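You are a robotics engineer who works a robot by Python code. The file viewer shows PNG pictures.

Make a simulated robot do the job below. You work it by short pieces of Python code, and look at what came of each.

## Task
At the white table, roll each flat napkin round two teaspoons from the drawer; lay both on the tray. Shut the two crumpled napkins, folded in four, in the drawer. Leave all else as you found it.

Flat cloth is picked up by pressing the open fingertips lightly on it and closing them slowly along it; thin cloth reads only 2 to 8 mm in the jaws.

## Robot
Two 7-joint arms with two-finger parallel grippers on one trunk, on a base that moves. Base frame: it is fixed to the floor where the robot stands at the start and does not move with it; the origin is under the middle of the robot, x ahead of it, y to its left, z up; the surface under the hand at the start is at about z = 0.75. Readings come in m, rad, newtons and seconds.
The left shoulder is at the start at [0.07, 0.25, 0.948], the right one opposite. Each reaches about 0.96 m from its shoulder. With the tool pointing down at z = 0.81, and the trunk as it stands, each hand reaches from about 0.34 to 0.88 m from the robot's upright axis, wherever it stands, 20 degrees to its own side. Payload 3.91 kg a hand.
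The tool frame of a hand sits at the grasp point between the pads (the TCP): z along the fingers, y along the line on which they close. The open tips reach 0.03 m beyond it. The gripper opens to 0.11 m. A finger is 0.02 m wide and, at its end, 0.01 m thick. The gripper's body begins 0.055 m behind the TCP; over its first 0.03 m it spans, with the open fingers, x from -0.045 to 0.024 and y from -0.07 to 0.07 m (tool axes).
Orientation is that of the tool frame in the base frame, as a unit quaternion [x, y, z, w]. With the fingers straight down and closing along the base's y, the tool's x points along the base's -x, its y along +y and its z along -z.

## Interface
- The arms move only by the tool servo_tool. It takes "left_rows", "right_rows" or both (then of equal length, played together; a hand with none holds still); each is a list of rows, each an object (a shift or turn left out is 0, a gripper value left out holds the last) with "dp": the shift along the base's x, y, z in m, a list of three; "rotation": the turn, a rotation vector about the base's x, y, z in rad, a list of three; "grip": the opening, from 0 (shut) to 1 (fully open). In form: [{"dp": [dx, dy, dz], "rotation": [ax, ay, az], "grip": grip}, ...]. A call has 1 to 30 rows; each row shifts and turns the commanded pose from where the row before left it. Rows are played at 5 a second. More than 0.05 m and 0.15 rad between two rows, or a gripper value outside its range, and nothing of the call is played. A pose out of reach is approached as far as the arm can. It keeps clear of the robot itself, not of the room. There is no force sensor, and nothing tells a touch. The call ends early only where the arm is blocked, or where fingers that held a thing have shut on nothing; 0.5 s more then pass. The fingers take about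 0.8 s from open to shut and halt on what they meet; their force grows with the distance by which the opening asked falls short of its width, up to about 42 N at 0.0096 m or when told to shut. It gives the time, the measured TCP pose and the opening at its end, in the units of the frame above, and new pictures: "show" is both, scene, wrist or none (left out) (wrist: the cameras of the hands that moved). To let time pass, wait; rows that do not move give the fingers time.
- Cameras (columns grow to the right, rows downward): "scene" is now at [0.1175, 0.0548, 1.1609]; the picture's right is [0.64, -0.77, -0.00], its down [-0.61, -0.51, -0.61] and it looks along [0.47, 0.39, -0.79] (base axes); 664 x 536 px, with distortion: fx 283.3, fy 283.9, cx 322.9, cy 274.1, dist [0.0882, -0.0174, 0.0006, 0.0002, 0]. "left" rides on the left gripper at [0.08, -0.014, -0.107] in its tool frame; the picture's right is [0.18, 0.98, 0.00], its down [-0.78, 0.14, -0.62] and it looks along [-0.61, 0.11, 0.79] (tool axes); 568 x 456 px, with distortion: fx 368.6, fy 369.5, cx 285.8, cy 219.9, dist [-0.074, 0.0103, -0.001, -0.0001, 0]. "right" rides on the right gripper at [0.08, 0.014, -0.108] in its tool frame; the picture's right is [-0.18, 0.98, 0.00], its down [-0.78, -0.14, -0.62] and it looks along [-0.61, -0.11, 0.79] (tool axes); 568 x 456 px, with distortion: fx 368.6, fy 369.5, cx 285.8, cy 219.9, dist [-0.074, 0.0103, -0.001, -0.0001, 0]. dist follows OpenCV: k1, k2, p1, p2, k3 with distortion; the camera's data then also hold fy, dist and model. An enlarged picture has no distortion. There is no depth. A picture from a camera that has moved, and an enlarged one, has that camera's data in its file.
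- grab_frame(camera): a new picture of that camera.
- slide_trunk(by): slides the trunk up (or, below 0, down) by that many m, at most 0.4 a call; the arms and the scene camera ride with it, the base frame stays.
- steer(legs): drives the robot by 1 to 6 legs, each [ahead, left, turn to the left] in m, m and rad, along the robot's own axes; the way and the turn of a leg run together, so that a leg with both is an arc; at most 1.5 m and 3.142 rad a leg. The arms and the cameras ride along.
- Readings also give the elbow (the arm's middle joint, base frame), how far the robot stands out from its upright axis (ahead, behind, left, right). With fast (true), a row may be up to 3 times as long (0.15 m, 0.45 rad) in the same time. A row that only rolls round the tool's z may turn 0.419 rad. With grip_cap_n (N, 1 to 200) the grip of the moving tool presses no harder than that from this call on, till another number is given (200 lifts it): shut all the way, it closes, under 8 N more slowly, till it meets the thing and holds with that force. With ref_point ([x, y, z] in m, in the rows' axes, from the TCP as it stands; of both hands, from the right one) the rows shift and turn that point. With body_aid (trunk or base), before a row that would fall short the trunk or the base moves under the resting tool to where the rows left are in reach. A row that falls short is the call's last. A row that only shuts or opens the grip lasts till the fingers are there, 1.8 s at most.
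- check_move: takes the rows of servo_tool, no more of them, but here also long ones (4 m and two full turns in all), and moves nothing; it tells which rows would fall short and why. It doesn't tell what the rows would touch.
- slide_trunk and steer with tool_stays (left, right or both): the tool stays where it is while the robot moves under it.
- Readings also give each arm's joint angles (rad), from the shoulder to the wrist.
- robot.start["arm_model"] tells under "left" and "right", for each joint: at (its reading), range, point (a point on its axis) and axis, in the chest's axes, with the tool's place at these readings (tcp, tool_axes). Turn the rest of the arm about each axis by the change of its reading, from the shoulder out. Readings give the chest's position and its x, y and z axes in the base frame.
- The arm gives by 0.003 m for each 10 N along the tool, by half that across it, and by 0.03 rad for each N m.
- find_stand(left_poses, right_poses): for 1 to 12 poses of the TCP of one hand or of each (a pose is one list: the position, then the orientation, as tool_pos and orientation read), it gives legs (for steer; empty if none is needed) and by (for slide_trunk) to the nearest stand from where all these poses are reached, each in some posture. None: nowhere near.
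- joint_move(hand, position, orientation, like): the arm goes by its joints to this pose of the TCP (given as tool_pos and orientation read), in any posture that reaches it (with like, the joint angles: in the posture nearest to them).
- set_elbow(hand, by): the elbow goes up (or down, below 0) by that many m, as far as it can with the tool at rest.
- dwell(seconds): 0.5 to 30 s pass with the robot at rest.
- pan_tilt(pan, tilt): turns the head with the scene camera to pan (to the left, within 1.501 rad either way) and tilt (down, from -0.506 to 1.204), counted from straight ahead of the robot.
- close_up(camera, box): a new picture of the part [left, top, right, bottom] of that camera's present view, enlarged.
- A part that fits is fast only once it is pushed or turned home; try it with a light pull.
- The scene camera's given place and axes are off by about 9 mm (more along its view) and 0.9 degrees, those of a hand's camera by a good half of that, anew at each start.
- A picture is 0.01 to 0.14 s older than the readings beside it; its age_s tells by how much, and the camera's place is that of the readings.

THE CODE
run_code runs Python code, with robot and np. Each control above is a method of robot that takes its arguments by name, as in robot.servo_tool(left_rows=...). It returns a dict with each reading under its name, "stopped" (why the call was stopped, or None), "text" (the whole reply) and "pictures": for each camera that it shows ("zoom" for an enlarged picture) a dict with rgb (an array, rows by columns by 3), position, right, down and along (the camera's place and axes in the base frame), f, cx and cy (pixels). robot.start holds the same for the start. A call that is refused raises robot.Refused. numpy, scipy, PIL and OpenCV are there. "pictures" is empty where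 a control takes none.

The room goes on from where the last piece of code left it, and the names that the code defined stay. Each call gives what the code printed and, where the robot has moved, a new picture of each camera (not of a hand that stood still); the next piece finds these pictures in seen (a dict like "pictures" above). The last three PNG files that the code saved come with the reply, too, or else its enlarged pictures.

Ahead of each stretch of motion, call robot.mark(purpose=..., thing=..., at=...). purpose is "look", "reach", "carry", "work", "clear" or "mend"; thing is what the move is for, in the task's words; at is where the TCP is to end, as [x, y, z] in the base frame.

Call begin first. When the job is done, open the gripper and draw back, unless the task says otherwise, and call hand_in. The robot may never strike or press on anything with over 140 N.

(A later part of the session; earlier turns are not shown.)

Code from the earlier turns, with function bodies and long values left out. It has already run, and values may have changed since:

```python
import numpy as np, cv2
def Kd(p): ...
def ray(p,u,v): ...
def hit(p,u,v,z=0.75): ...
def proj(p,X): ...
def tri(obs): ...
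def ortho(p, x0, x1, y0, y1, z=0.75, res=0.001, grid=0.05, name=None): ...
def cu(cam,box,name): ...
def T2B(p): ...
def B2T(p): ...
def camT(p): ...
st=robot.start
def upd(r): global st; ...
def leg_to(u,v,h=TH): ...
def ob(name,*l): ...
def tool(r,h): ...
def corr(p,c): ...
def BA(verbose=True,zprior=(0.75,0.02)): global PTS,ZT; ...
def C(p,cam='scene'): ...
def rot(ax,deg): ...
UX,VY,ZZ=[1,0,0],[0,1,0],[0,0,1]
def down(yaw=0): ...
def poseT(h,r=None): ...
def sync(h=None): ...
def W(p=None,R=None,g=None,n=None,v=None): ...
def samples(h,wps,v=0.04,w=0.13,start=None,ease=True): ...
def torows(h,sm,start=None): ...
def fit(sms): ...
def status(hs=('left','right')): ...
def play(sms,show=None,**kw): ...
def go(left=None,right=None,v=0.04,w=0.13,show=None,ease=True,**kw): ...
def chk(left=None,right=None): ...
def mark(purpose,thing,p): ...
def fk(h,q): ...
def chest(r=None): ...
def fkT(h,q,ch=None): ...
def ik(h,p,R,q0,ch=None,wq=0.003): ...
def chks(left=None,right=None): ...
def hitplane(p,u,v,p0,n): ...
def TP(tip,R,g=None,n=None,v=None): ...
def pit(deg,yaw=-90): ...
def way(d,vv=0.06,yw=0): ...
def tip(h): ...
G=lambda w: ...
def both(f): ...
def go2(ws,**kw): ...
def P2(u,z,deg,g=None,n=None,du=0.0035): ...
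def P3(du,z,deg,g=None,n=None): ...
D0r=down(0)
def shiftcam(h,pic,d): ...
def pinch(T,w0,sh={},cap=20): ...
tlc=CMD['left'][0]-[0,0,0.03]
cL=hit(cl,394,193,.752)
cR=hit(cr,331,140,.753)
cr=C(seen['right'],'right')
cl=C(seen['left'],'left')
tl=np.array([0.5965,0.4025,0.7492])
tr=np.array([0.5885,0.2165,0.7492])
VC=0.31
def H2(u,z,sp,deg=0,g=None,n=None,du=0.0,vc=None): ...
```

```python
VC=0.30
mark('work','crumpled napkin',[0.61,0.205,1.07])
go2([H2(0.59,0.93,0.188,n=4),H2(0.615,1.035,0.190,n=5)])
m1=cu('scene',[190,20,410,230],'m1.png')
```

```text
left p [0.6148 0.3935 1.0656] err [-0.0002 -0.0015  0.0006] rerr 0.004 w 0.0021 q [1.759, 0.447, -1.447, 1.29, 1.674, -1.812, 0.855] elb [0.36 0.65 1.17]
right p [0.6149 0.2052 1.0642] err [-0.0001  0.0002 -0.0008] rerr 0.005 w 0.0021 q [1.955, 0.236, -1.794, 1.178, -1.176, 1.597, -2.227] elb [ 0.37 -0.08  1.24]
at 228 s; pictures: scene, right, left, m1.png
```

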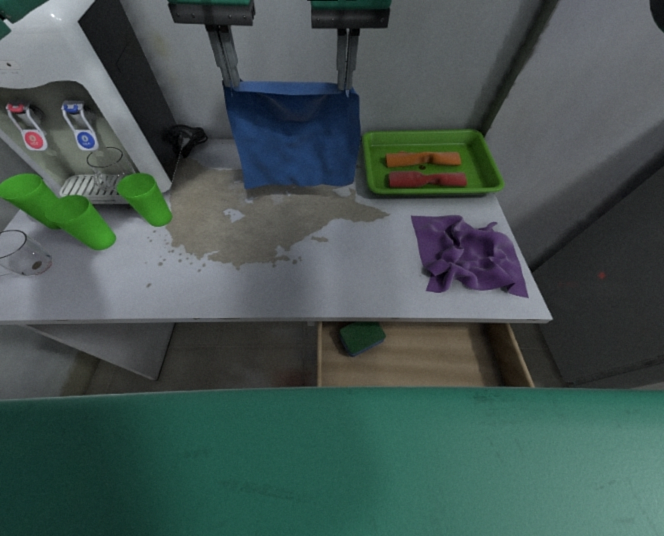

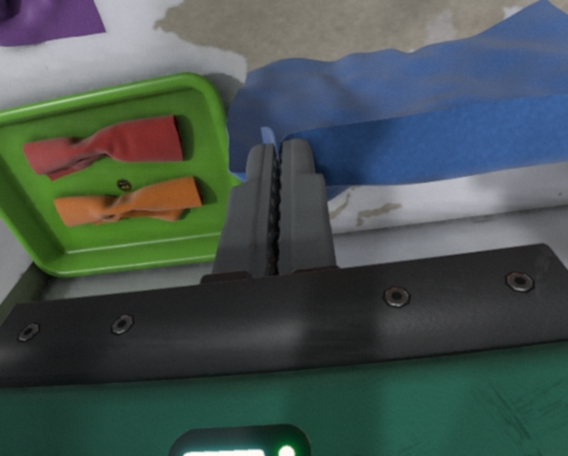

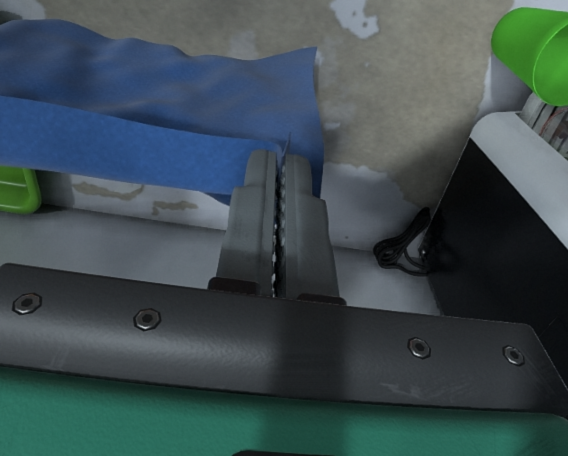

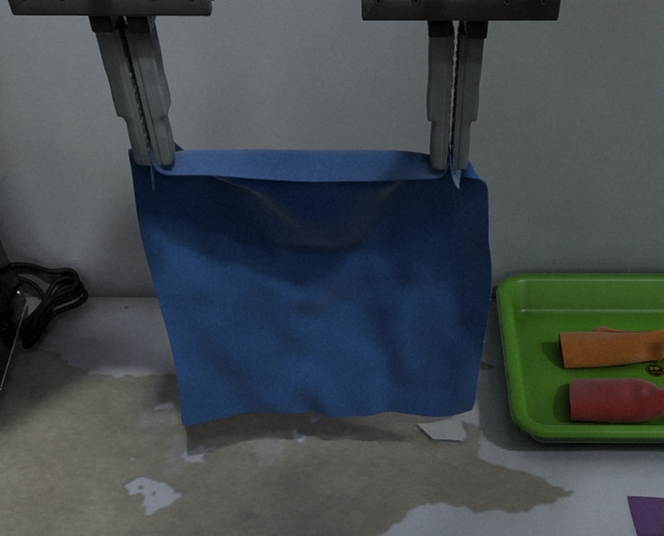

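```python
cr=C(seen['right'],'right');cl=C(seen['left'],'left');cm=C(m1)
print(tri([(cm,185,426),(cl,317,46)]),tri([(cm,474,410),(cr,247,72)]))
print([hitplane(cm,*uv,np.array([0.62,0,0]),np.array([1.,0,0])) for uv in ((185,426),(474,410),(320,413))])
```

```text
(array([0.6094, 0.4272, 0.8096]), [0.0022, 0.0022]) (array([0.6338, 0.1626, 0.8069]), [0.0007, 0.0007])
[array([0.62  , 0.4331, 0.7998]), array([0.62  , 0.1653, 0.8186]), array([0.62  , 0.3062, 0.8151])]
at 228 s; pictures: none, as the robot has not moved
```

```python
mark('work','crumpled napkin',[0.55,0.205,0.86])
go2([H2(0.43,1.01,0.190,n=8),H2(0.405,0.985,0.190,n=4),H2(0.415,0.965,0.190,n=3),H2(0.55,0.838,0.190,n=9)])
m1=cu('scene',[205,140,395,293],'m1.png')
```

```text
left p [0.551  0.3939 0.8681] err [ 0.001  -0.0011  0.0001] rerr 0.003 w 0.0021 q [1.517, 0.586, -1.587, 1.63, 1.518, -1.525, 1.033] elb [0.34 0.7  1.08]
right p [0.55   0.2054 0.8672] err [ 0.      0.0004 -0.0008] rerr 0.003 w 0.0021 q [1.756, 0.325, -1.927, 1.531, -1.381, 1.281, -1.988] elb [ 0.38 -0.11  1.16]
at 234 s; pictures: scene, right, left, m1.png
```

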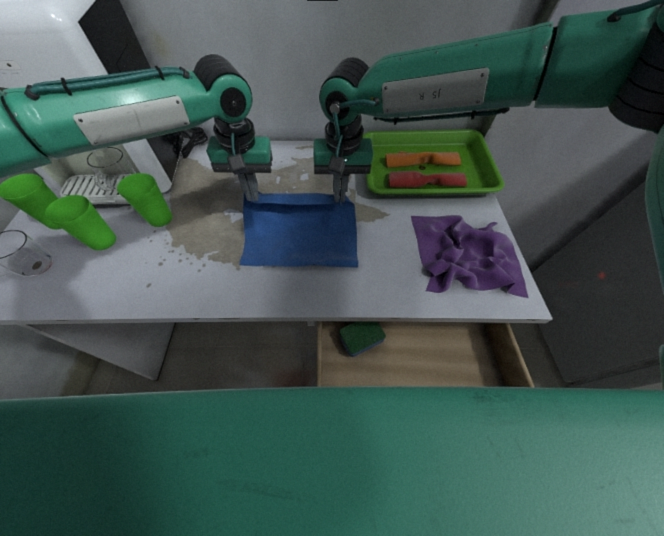

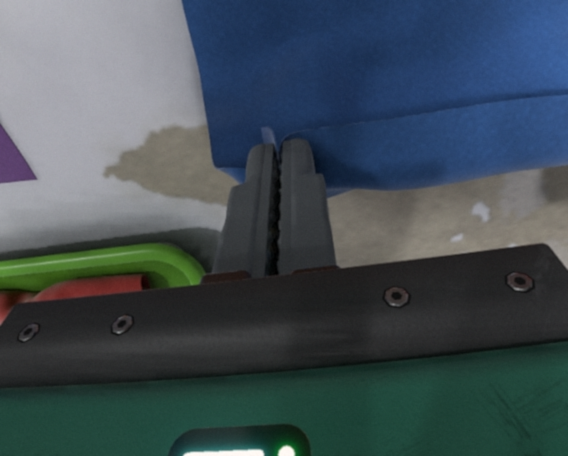

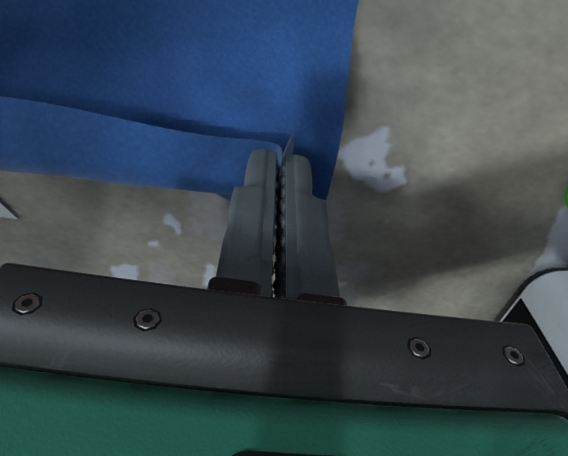

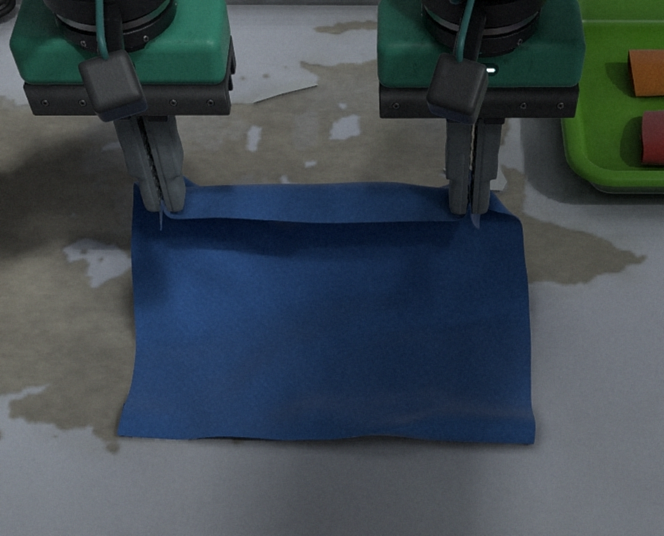

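```python
cm=C(m1);cL=hit(cm,117,436,.752);cR=hit(cm,535,444,.752);print(cL,cR,np.linalg.norm(cL-cR))
uE=(cL[0]+cR[0])/2;dU=(cL[0]-cR[0])/2;VC=(cL[1]+cR[1])/2+0.001
mark('work','crumpled napkin',[uE+0.014,VC-0.095,0.79])
go2([H2(uE+0.10,0.845,0.190,n=3,du=dU),H2(uE+0.05,0.82,0.190,n=3,du=dU),H2(uE+0.02,0.78,0.190,n=3,du=dU)])
m1=cu('scene',[205,170,395,323],'m1.png')
```

```text
[0.4245 0.4334 0.752 ] [0.4175 0.1602 0.752 ] 0.2733790989032103
left p [0.4448 0.3919 0.8097] err [ 0.0003 -0.0009 -0.0003] rerr 0.002 w 0.0021 q [1.426, 0.693, -1.655, 1.955, 1.398, -1.449, 1.269] elb [0.31 0.74 1.05]
right p [0.4372 0.2032 0.8093] err [-0.0003  0.0004 -0.0007] rerr 0.006 w 0.0021 q [1.733, 0.377, -2.019, 1.876, -1.541, 1.152, -1.674] elb [ 0.38 -0.13  1.15]
at 236 s; pictures: scene, right, left, m1.png
```

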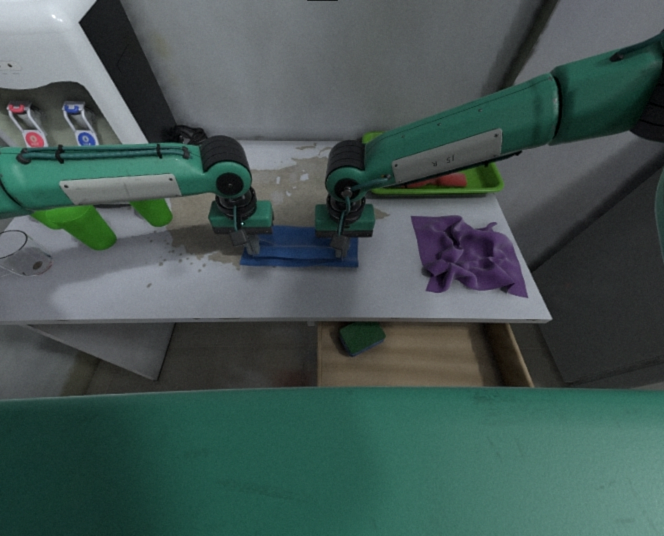

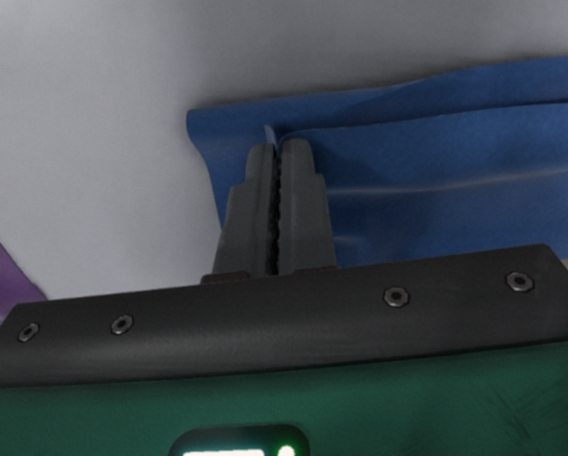

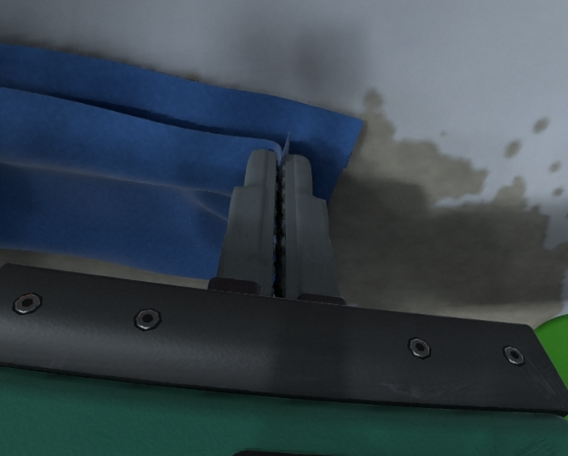

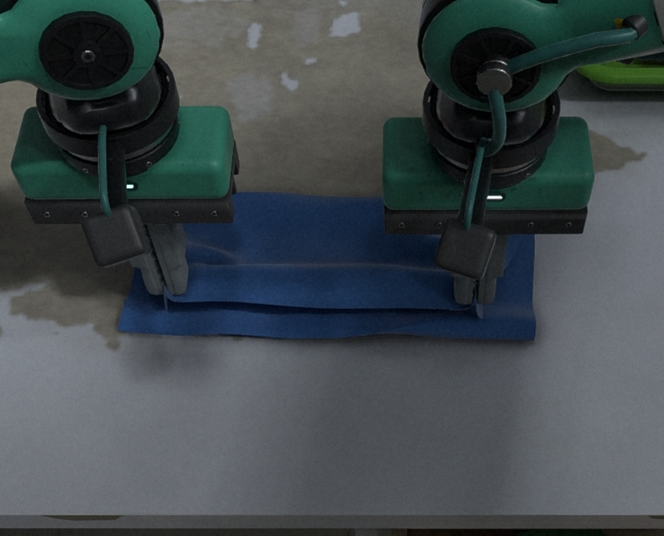

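```python
cr=C(seen['right'],'right');cl=C(seen['left'],'left')
cL=hit(cl,363,121,.752);cR=hit(cr,187,112,.754);print(cL,cR,hit(C(m1),300,195,.755))
uE=(cL[0]+cR[0])/2;dU=(cL[0]-cR[0])/2;VC=(cL[1]+cR[1])/2+0.001
go2([H2(uE+0.012,0.764,0.190,n=2,du=dU),H2(uE+0.011,0.756,0.184,n=2,du=dU),H2(uE+0.011,0.7522,0.184,n=1,du=dU)])
print(tip('left'),tip('right'))
mark('clear','crumpled napkin',[uE+0.011,VC-0.11,0.83])
go2([H2(uE+0.011,0.7522,0.192,0,G(0.012),n=2,du=dU),H2(uE+0.011,0.7522,0.214,0,G(0.034),n=4,du=dU)],ease=False)
go2([H2(uE+0.011,0.80,0.22,0,G(0.034),n=3,du=dU)])
m1=cu('scene',[205,170,395,323],'m1.png')
```

```text
[0.4264 0.4281 0.752 ] [0.4172 0.1618 0.754 ] [0.5402 0.3196 0.755 ]
left p [0.4381 0.3875 0.7826] err [ 0.0006 -0.0005  0.0004] rerr 0.003 w 0.0021 q [1.382, 0.679, -1.676, 1.951, 1.346, -1.419, 1.286] elb [0.31 0.73 1.04]
right p [0.4281 0.2045 0.7826] err [-0.0001  0.0005  0.0004] rerr 0.006 w 0.0021 q [1.689, 0.365, -2.044, 1.88, -1.595, 1.122, -1.639] elb [ 0.38 -0.13  1.13]
[0.438  0.3874 0.7526] [0.4281 0.2047 0.7526]
left p [0.4379 0.4023 0.7827] err [ 0.0005 -0.0007  0.0005] rerr 0.005 w 0.0339 q [1.379, 0.717, -1.672, 1.962, 1.349, -1.414, 1.258] elb [0.3  0.74 1.04]
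right p [0.4286 0.1891 0.7828] err [0.0004 0.0001 0.0006] rerr 0.006 w 0.034 q [1.695, 0.4, -2.051, 1.897, -1.597, 1.124, -1.658] elb [ 0.38 -0.14  1.14]
left p [0.4381 0.405  0.8305] err [ 0.0007 -0.001   0.0005] rerr 0.005 w 0.034 q [1.457, 0.735, -1.639, 1.997, 1.435, -1.473, 1.26] elb [0.3  0.75 1.06]
right p [0.4279 0.1858 0.8295] err [-0.0003 -0.0002 -0.0005] rerr 0.004 w 0.034 q [1.765, 0.431, -2.0, 1.936, -1.525, 1.185, -1.676] elb [ 0.37 -0.15  1.16]
at 240 s; pictures: scene, right, left, m1.png
```

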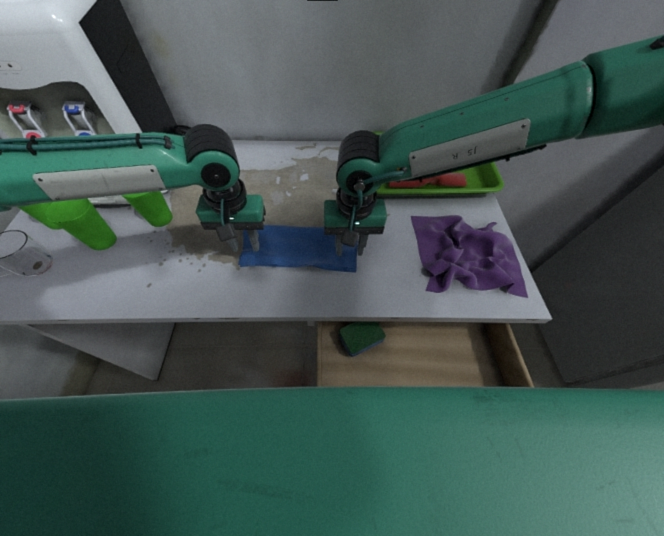

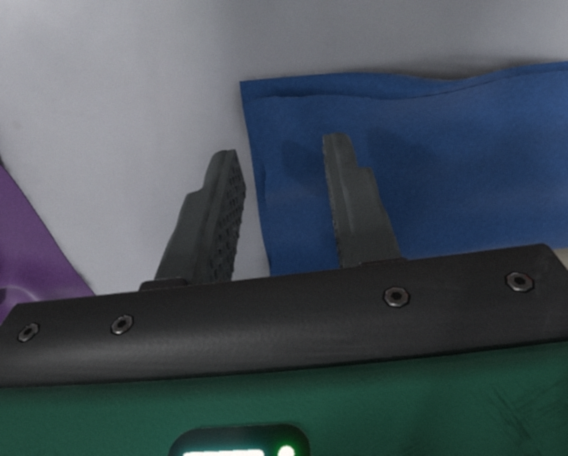

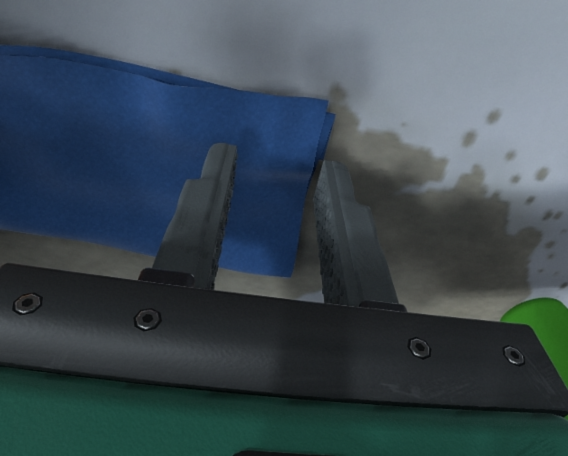

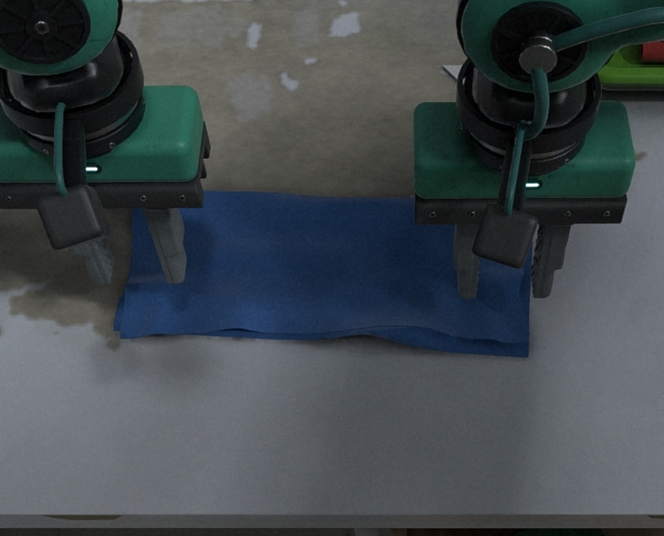

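```python
cr=C(seen['right'],'right');cl=C(seen['left'],'left');cm=C(m1)
print('R low',hit(cr,240,81,.752),'top',hit(cr,247,97,.753),'edge',hit(cr,262,210,.753),hit(cr,271,272,.753))
print('L',hit(cl,328,100,.753),hit(cl,336,114,.752),hit(cl,292,277,.755))
print('fold',hit(cm,410,198,.755),hit(cm,230,191,.755))
D180=down(-180)
def caps(h,q):
    p,R,pts,ax=fkT(h,q)
    return [(pts[3],pts[5],0.048),(pts[5]-0.03*ax[5],pts[5]+0.03*ax[5],0.042),(pts[5],p-0.1*R[:,2],0.046),(p-0.08*R[:,2]-0.04*R[:,1],p-0.08*R[:,2]+0.04*R[:,1],0.035),(p+R@[0.03,0,-0.13],p+R@[0.085,0,-0.125],0.024),(p+0.022*R[:,2],p-0.05*R[:,2],0.016)]
def gap(ql,qr):
    t=np.linspace(0,1,25)[:,None];best=(9,)
    for i,(a,b,r) in enumerate(caps('left',ql)):
        for j,(c,d,r2) in enumerate(caps('right',qr)):
            A=a+(b-a)*t;B=c+(d-c)*t
            g=np.linalg.norm(A[:,None]-B[None],axis=2).min()-r-r2
            if g<best[0]: best=(round(g,3),i,j)
    return best
def gapw(wl,wr):
    ql,e1=ik('left',wl['p'],wl['R'],np.array(st['left_joint angles'][:6]+[-2.0 if wl['R'][0,0]>0 else 1.0]));qr,e2=ik('right',wr['p'],wr['R'],np.array(st['right_joint angles']))
    return gap(ql,qr),round(e1,4),round(e2,4),ql.round(2)
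for ll_,lr_ in ((0,-20),(10,-10),(0,-25)):
  for v_,z_ in ((0.19,0.75),(0.2,1.0),(0.34,0.84)):
    print(ll_,lr_,v_,z_,gapw(TP([0.525,v_,z_],rot(VY,ll_)@D180),TP([0.43,v_,z_],rot(VY,lr_)@D0r)))
```

```text
R low [0.4047 0.1675 0.752 ] top [0.4128 0.1693 0.753 ] edge [0.4828 0.1621 0.753 ] [0.5367 0.157  0.753 ]
L [0.4197 0.4262 0.753 ] [0.4263 0.4323 0.752 ] [0.545  0.4329 0.755 ]
fold [0.537  0.2409 0.755 ] [0.5438 0.3698 0.755 ]
0 -20 0.19 0.75 ((np.float64(0.032), 1, 1), np.float64(0.0), np.float64(0.0), array([ 1.38,  0.14, -1.64,  1.38,  1.41, -1.44, -1.89]))
0 -20 0.2 1.0 ((np.float64(0.03), 1, 1), np.float64(0.0), np.float64(0.0), array([ 1.73,  0.16, -1.47,  1.4 ,  1.7 , -1.72, -1.89]))
0 -20 0.34 0.84 ((np.float64(0.034), 1, 1), np.float64(0.0), np.float64(0.0), array([ 1.51,  0.5 , -1.59,  1.66,  1.52, -1.53, -1.99]))
10 -10 0.19 0.75 ((np.float64(0.032), 1, 1), np.float64(0.0001), np.float64(0.0), array([ 1.37,  0.1 , -1.61,  1.22,  1.55, -1.52, -2.02]))
10 -10 0.2 1.0 ((np.float64(0.031), 1, 1), np.float64(0.0001), np.float64(0.0), array([ 1.7 ,  0.12, -1.44,  1.26,  1.81, -1.81, -1.96]))
10 -10 0.34 0.84 ((np.float64(0.028), 0, 1), np.float64(0.0), np.float64(0.0), array([ 1.5 ,  0.45, -1.57,  1.52,  1.66, -1.62, -2.08]))
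0 -25 0.19 0.75 ((np.float64(0.052), 1, 1), np.float64(0.0), np.float64(0.0001), array([ 1.38,  0.14, -1.64,  1.38,  1.41, -1.44, -1.89]))
0 -25 0.2 1.0 ((np.float64(0.049), 1, 1), np.float64(0.0), np.float64(0.0), array([ 1.73,  0.16, -1.47,  1.4 ,  1.7 , -1.72, -1.89]))
0 -25 0.34 0.84 ((np.float64(0.051), 0, 1), np.float64(0.0), np.float64(0.0), array([ 1.51,  0.5 , -1.59,  1.66,  1.52, -1.53, -1.99]))
at 240 s; pictures: none, as the robot has not moved
```

```python
tr=np.array([0.426,0.188,0.7500]);tl=np.array([0.521,0.181,0.7500])
mark('reach','crumpled napkin',tr+[0,0,0.03])
go(right=[TP(tr+[0,0,0.012],D0r,G(0.031),n=8),TP(tr,D0r,n=3)],left=[TP([0.53,0.38,0.81],down(-90),G(0.031),n=11)])
print(tip('right'))
mark('work','crumpled napkin',tr+[0,0.011,0.03])
pinch({'right':(tr,D0r)},0.031,{'right':[0,0.011,0]})
m2=cu('right',[200,100,380,244],'m2.png')
```

```text
left p [0.5311 0.3794 0.8402] err [ 0.0011 -0.0006  0.0002] rerr 0.009 w 0.031 q [1.506, 0.576, -1.648, 1.674, 1.506, -1.461, -0.482] elb [0.34 0.7  1.07]
right p [0.4262 0.1882 0.7826] err [0.0002 0.0002 0.0026] rerr 0.006 w 0.031 q [1.696, 0.401, -2.054, 1.906, -1.6, 1.122, -1.653] elb [ 0.38 -0.14  1.13]
[0.426  0.1883 0.7526]
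right p [0.4263 0.1996 0.7827] err [0.0003 0.0006 0.0027] rerr 0.006 w 0.0 q [1.693, 0.375, -2.046, 1.894, -1.604, 1.124, -1.639] elb [ 0.38 -0.13  1.13]
at 244 s; pictures: scene, right, left, m2.png
```

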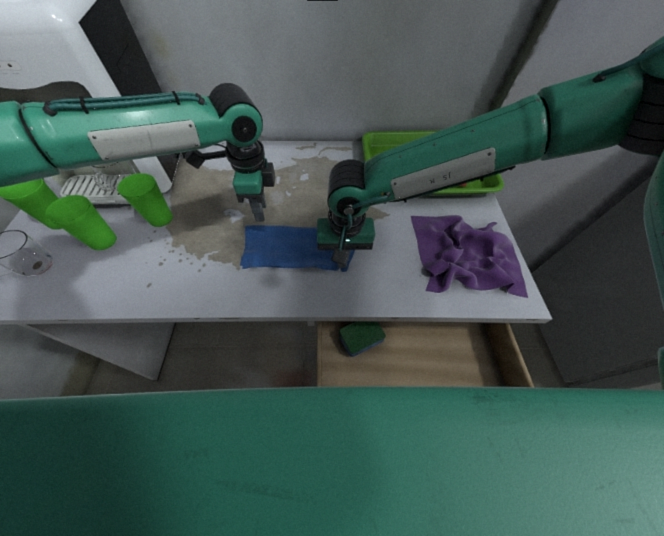

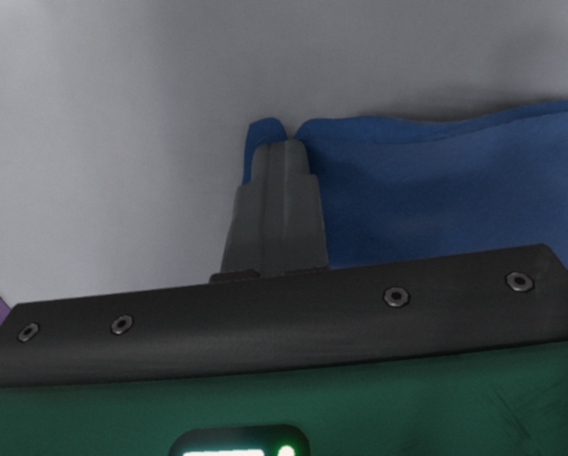

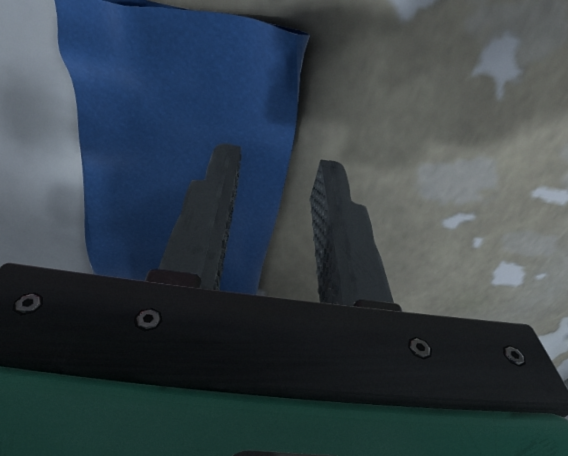

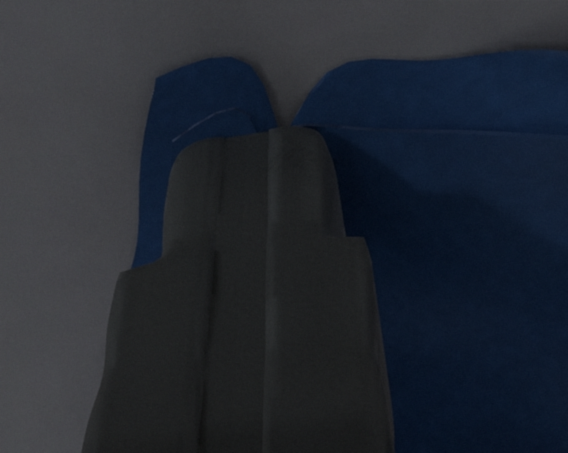

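```python
m1=cu('scene',[305,215,385,280],'m0.png')
go(right=[TP([0.426,0.199,0.767],D0r,n=2)])
m2=cu('right',[190,80,390,240],'m2.png')
m1=cu('scene',[305,215,385,280],'m1.png')
```

```text
right p [0.426  0.1991 0.796 ] err [-0.      0.0001 -0.001 ] rerr 0.004 w 0.0 q [1.712, 0.384, -2.03, 1.906, -1.583, 1.141, -1.641] elb [ 0.38 -0.14  1.14]
at 245 s; pictures: scene, right, m0.png, m2.png, m1.png
```

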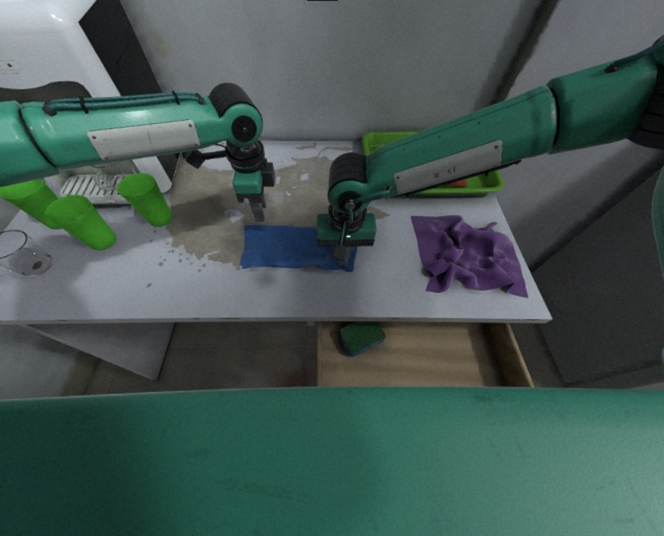

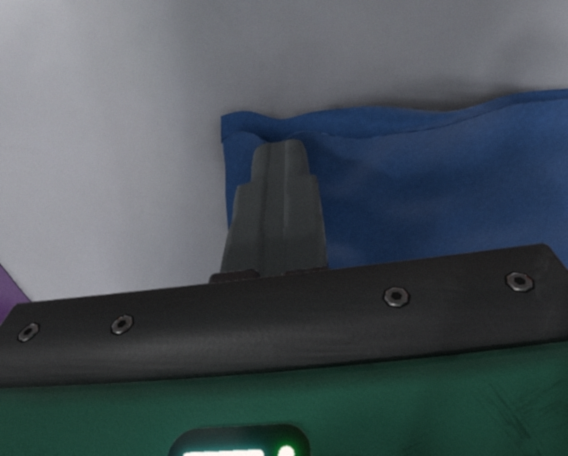

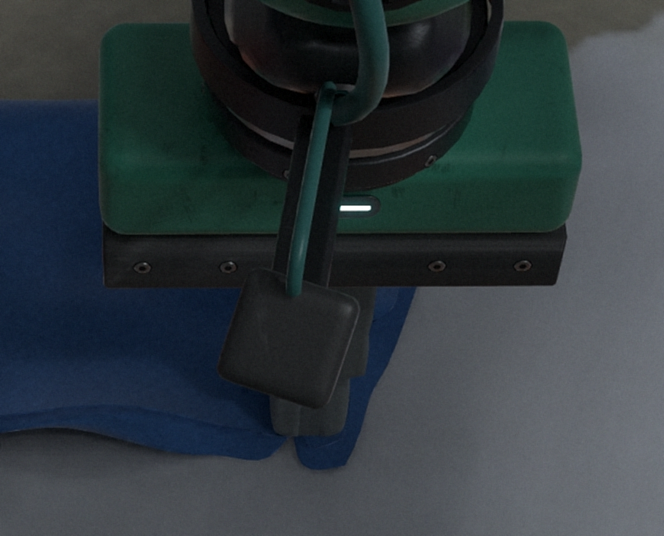

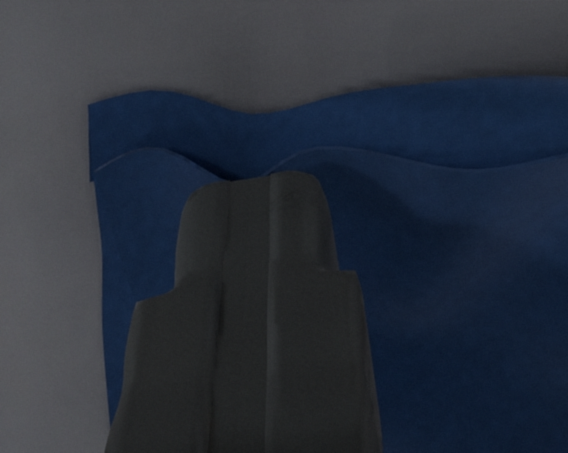

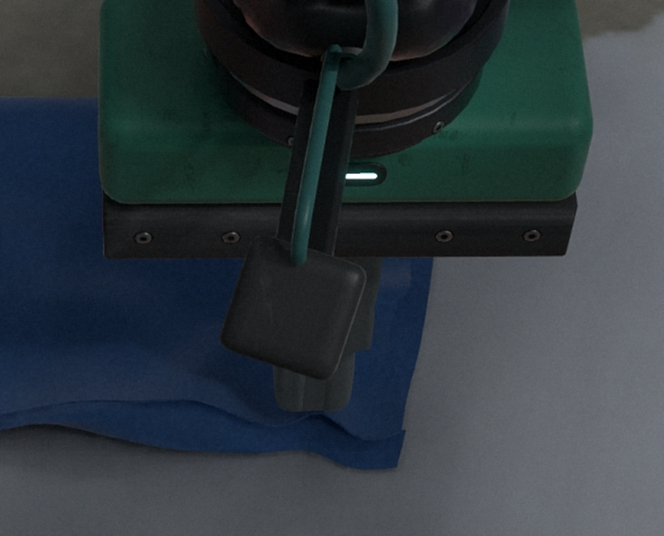

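```python
cr=C(seen['right'],'right');print(hit(cr,221,116,.752),hit(cr,223,143,.753))
tr=np.array([0.428,0.196,0.7512])
mark('mend','crumpled napkin',tr+[0,0.01,0.03])
go(right=[TP(tr+[0,0,0.012],D0r,G(0.042),n=3),TP(tr,D0r,n=2)])
print(tip('right'))
pinch({'right':(tr,D0r)},0.042,{'right':[0,0.012,0]})
m2=cu('right',[200,100,380,244],'m2.png')
```

```text
[0.407  0.1757 0.752 ] [0.4189 0.1734 0.753 ]
right p [0.4281 0.1962 0.7827] err [0.0001 0.0002 0.0015] rerr 0.004 w 0.0421 q [1.689, 0.386, -2.042, 1.892, -1.604, 1.129, -1.649] elb [ 0.38 -0.14  1.13]
[0.4281 0.1963 0.7527]
right p [0.4282 0.2084 0.7827] err [0.0002 0.0004 0.0015] rerr 0.006 w 0.0022 q [1.686, 0.349, -2.044, 1.869, -1.592, 1.126, -1.641] elb [ 0.38 -0.12  1.13]
at 249 s; pictures: scene, right, m2.png
```

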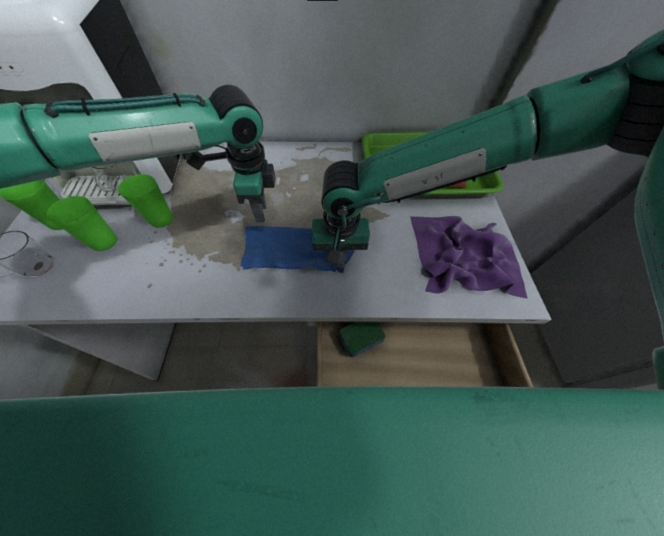

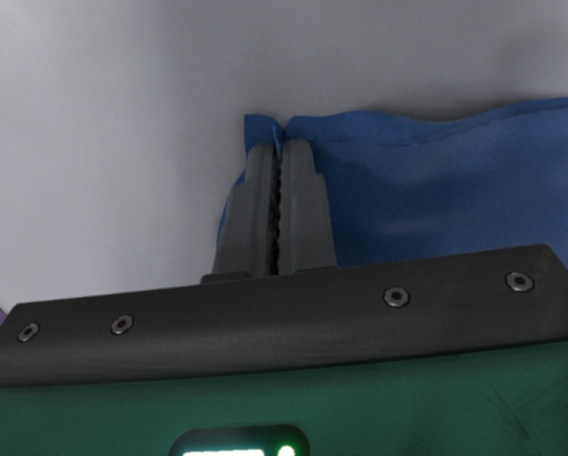

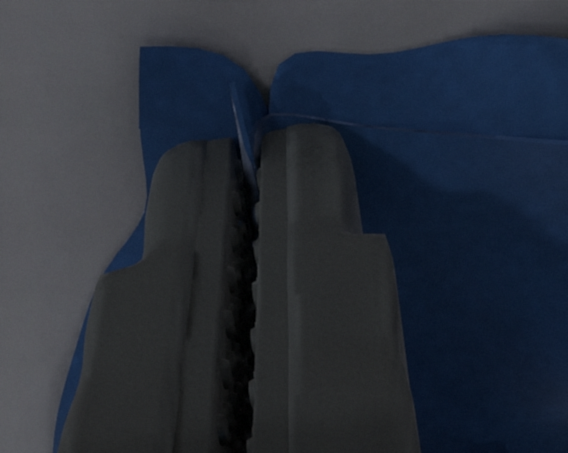

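```python
mark('reach','crumpled napkin',[0.521,0.19,0.78])
RB=rot(VY,-24)@D0r
go(right=[TP([0.428,0.208,0.758],rot(VY,-6)@D0r,n=2),TP([0.428,0.208,0.760],RB,n=3),W(n=9)],
   left=[TP([0.53,0.33,0.81],down(-125),G(0.04),n=5),TP([0.535,0.22,0.795],down(-170),G(0.04),n=6),TP([0.532,0.19,0.782],D180,n=3)])
print(gap(st['left_joint angles'],st['right_joint angles']))
m2=cu('right',[170,70,400,254],'m2.png')
```

```text
left p [0.5328 0.189  0.8128] err [ 0.0008 -0.001   0.0008] rerr 0.003 w 0.04 q [1.48, 0.134, -1.682, 1.388, 1.497, -1.429, -1.89] elb [0.4  0.53 1.06]
right p [0.4148 0.2084 0.7871] err [-0.001   0.0004 -0.0003] rerr 0.006 w 0.0022 q [1.742, 0.3, -2.142, 2.103, -2.142, 1.182, -1.143] elb [ 0.39 -0.1   1.15]
(np.float64(0.062), 0, 1)
at 253 s; pictures: scene, right, left, m2.png
```

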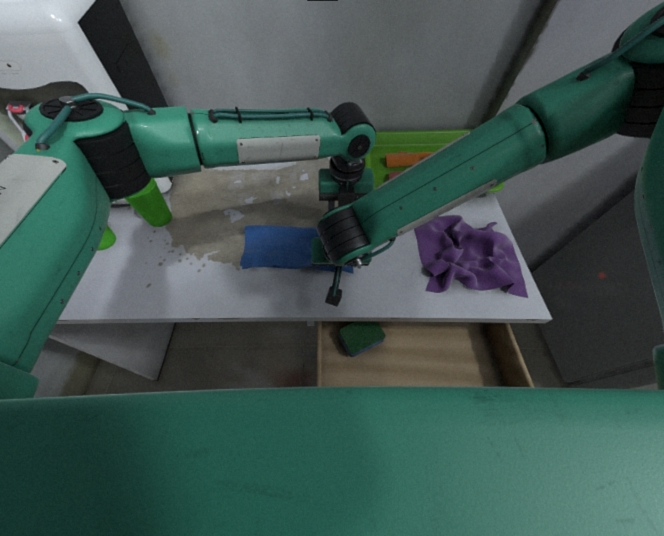

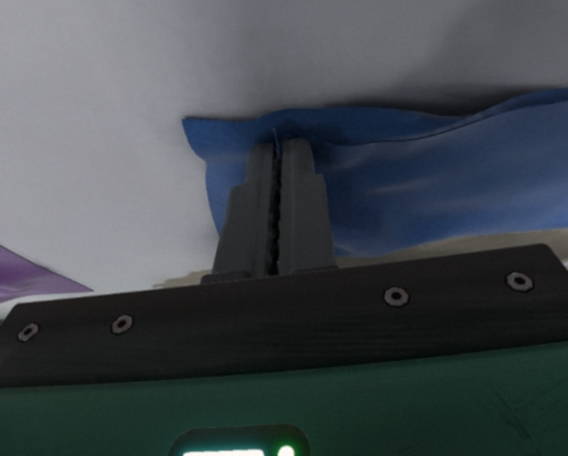

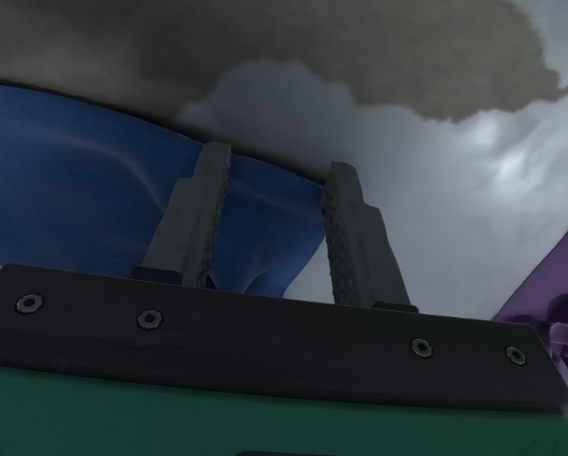

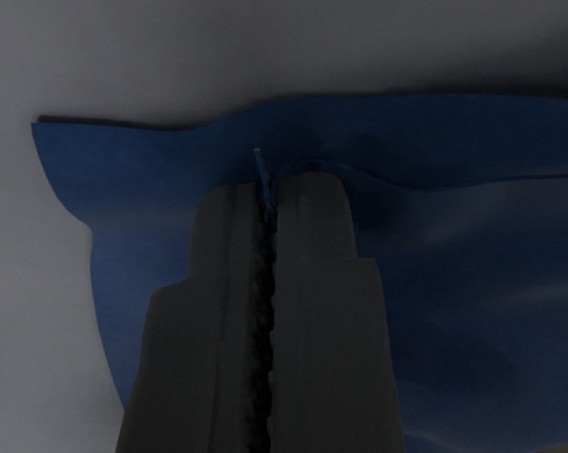

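```python
cl=C(seen['left'],'left');cr=C(seen['right'],'right')
for uv in ((323,187),(232,152),(100,108),(326,237),(284,298)): print(uv,hit(cl,*uv,.755))
for uv in ((181,120),(206,162),(207,200),(216,232),(300,108),(400,108)): print(uv,hit(cr,*uv,.752))
m3=cu('left',[150,110,400,311],'m3.png')
```

```text
(323, 187) [0.5127 0.1641 0.755 ]
(232, 152) [0.5239 0.2122 0.755 ]
(100, 108) [0.5355 0.2741 0.755 ]
(326, 237) [0.4801 0.1541 0.755 ]
(284, 298) [0.4232 0.1681 0.755 ]
(181, 120) [0.3999 0.1741 0.752 ]
(206, 162) [0.4266 0.1743 0.752 ]
(207, 200) [0.4567 0.1638 0.752 ]
(216, 232) [0.4925 0.1564 0.752 ]
(300, 108) [0.4038 0.2192 0.752 ]
(400, 108) [0.4117 0.2568 0.752 ]
at 253 s; pictures: m3.png
```

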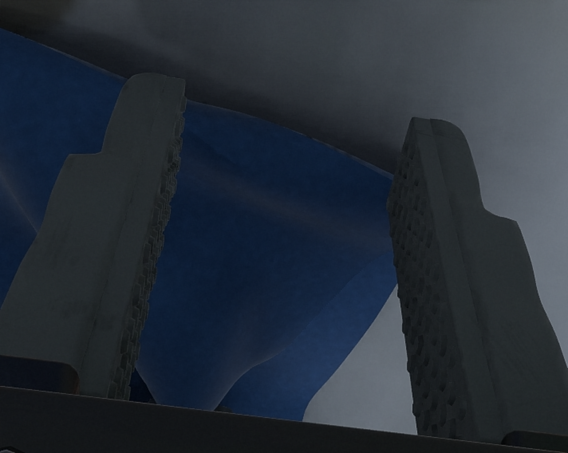

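```python
mark('mend','crumpled napkin',[0.424,0.19,0.785])
go(left=[TP([0.53,0.22,0.82],down(-165),n=3),TP([0.47,0.42,0.88],down(-90),G(0.03),n=9)],
   right=[W(n=3),TP([0.427,0.206,0.759],rot(VY,-10)@D0r,n=4),TP([0.425,0.203,0.7535],D0r,n=5)])
go(right=[TP([0.425,0.199,0.7528],D0r,G(0.013),n=2),TP([0.424,0.186,0.7528],D0r,G(0.04),n=4),TP([0.424,0.180,0.757],D0r,G(0.045),n=1)],ease=False)
mark('reach','crumpled napkin',[0.47,0.295,0.785])
go(right=[TP([0.43,0.19,0.79],D0r,G(0.055),n=2),TP([0.45,0.27,0.83],D0r,G(0.09),n=4)])
m1=cu('scene',[205,170,395,323],'m1.png')
```

```text
left p [0.4704 0.4199 0.9098] err [ 0.0004 -0.0001 -0.0002] rerr 0.002 w 0.031 q [1.623, 0.744, -1.623, 1.923, 1.599, -1.539, -0.401] elb [0.3  0.75 1.11]
right p [0.4243 0.2037 0.7836] err [-0.0007  0.0007  0.0001] rerr 0.002 w 0.0022 q [1.707, 0.358, -2.061, 1.892, -1.588, 1.112, -1.627] elb [ 0.38 -0.13  1.14]
right p [0.423  0.1806 0.7869] err [-0.001   0.0006 -0.0001] rerr 0.007 w 0.0451 q [1.719, 0.415, -2.07, 1.929, -1.593, 1.114, -1.655] elb [ 0.37 -0.15  1.14]
right p [0.4491 0.2705 0.86  ] err [-0.0009  0.0005  0.    ] rerr 0.006 w 0.0901 q [1.796, 0.223, -1.948, 1.752, -1.403, 1.218, -1.681] elb [ 0.39 -0.07  1.18]
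at 260 s; pictures: scene, right, left, m1.png
```

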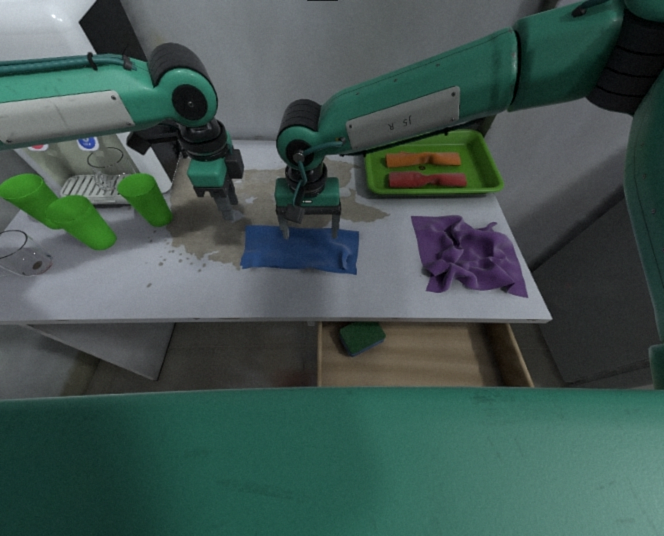

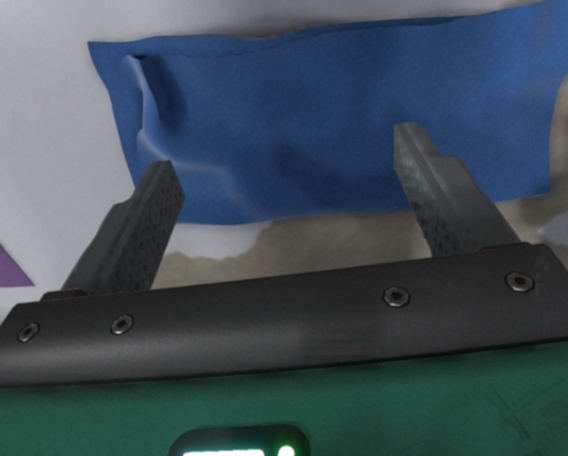

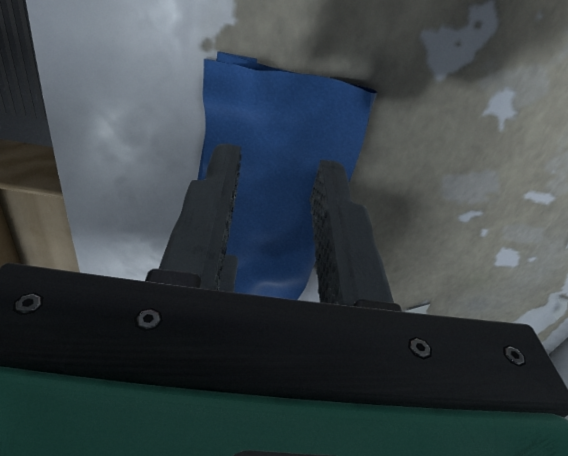

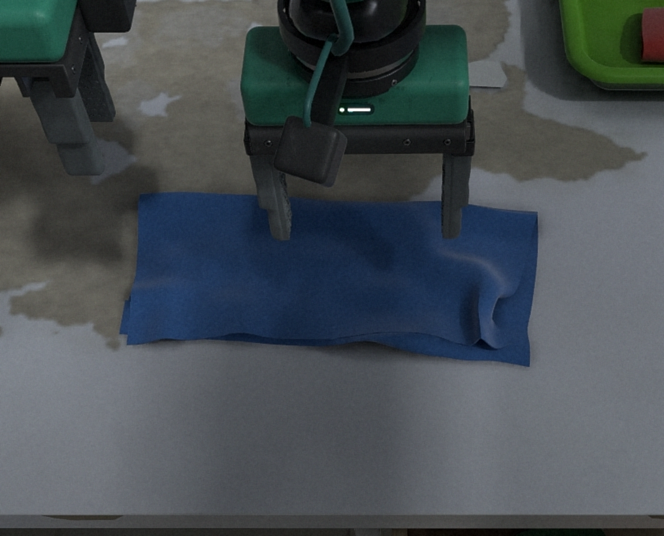

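```python
cm=C(m1)
cs=[hit(cm,*uv,.753) for uv in ((140,194),(124,340),(538,212),(530,365))];print(cs,np.mean(cs,0))
RM=down(-3)
tm=np.array([0.476,0.2935,0.7511])
go(right=[TP(tm+[-0.003,-0.002,0.015],RM,G(0.08),n=3),TP(tm,RM,n=3)])
print(tip('right'))
mark('work','crumpled napkin',tm+[0,0,0.16])
def slowclose(h,t,R,w0,step=0.006,cap=20):
    ww=list(np.arange(w0-step,0.0125,-step))+[0,0,0]
    go(**{h:[TP(t+R[:,0]*0.0012*(-1)**i*0.5,R,G(w),n=1) for i,w in enumerate(ww)]},grip_cap_n=cap,ease=False)
slowclose('right',tm,RM,0.08)
m1=cu('scene',[205,170,395,323],'m1.png')
```

```text
[array([0.5427, 0.4343, 0.753 ]), array([0.4179, 0.4278, 0.753 ]), array([0.5255, 0.1502, 0.753 ]), array([0.3979, 0.1648, 0.753 ])] [0.471  0.2943 0.753 ]
right p [0.4753 0.2949 0.7823] err [-0.0007  0.0014  0.0012] rerr 0.006 w 0.0803 q [1.656, 0.134, -2.0, 1.58, -1.48, 1.15, -1.672] elb [ 0.4  -0.04  1.12]
[0.4751 0.295  0.7523]
right p [0.4758 0.2947 0.7823] err [-0.0008  0.0013  0.0012] rerr 0.005 w 0.0143 q [1.656, 0.134, -1.998, 1.581, -1.484, 1.15, -1.67] elb [ 0.4  -0.04  1.12]
at 265 s; pictures: scene, right, m1.png
```

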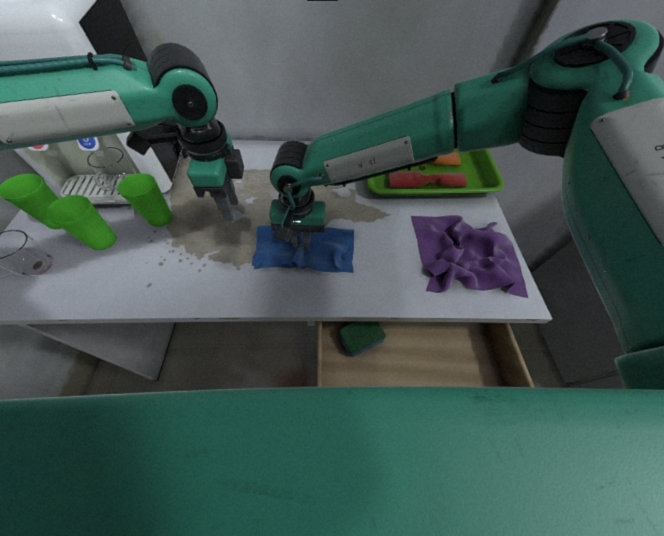

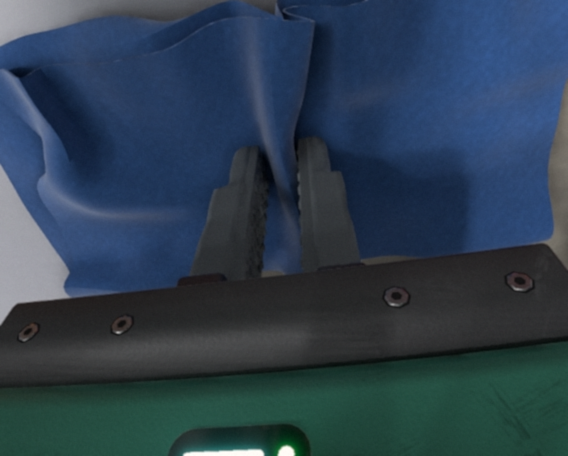

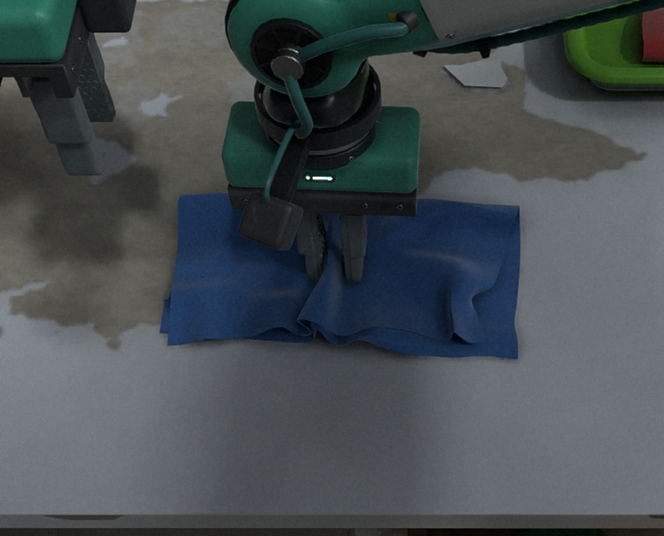

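```python
upd(robot.dwell(seconds=0.5));print(st['right_grip_width'])
m1=cu('scene',[235,195,375,308],'m1.png')
cm=C(m1)
m2=cu('right',[150,0,420,300],'m2.png')
ortho(cm,0.37,0.58,0.13,0.45,z=0.753,res=0.0004,name='k3.png');
```

```text
0.0024
at 266 s; pictures: scene, right, m1.png, m2.png, k3.png
```

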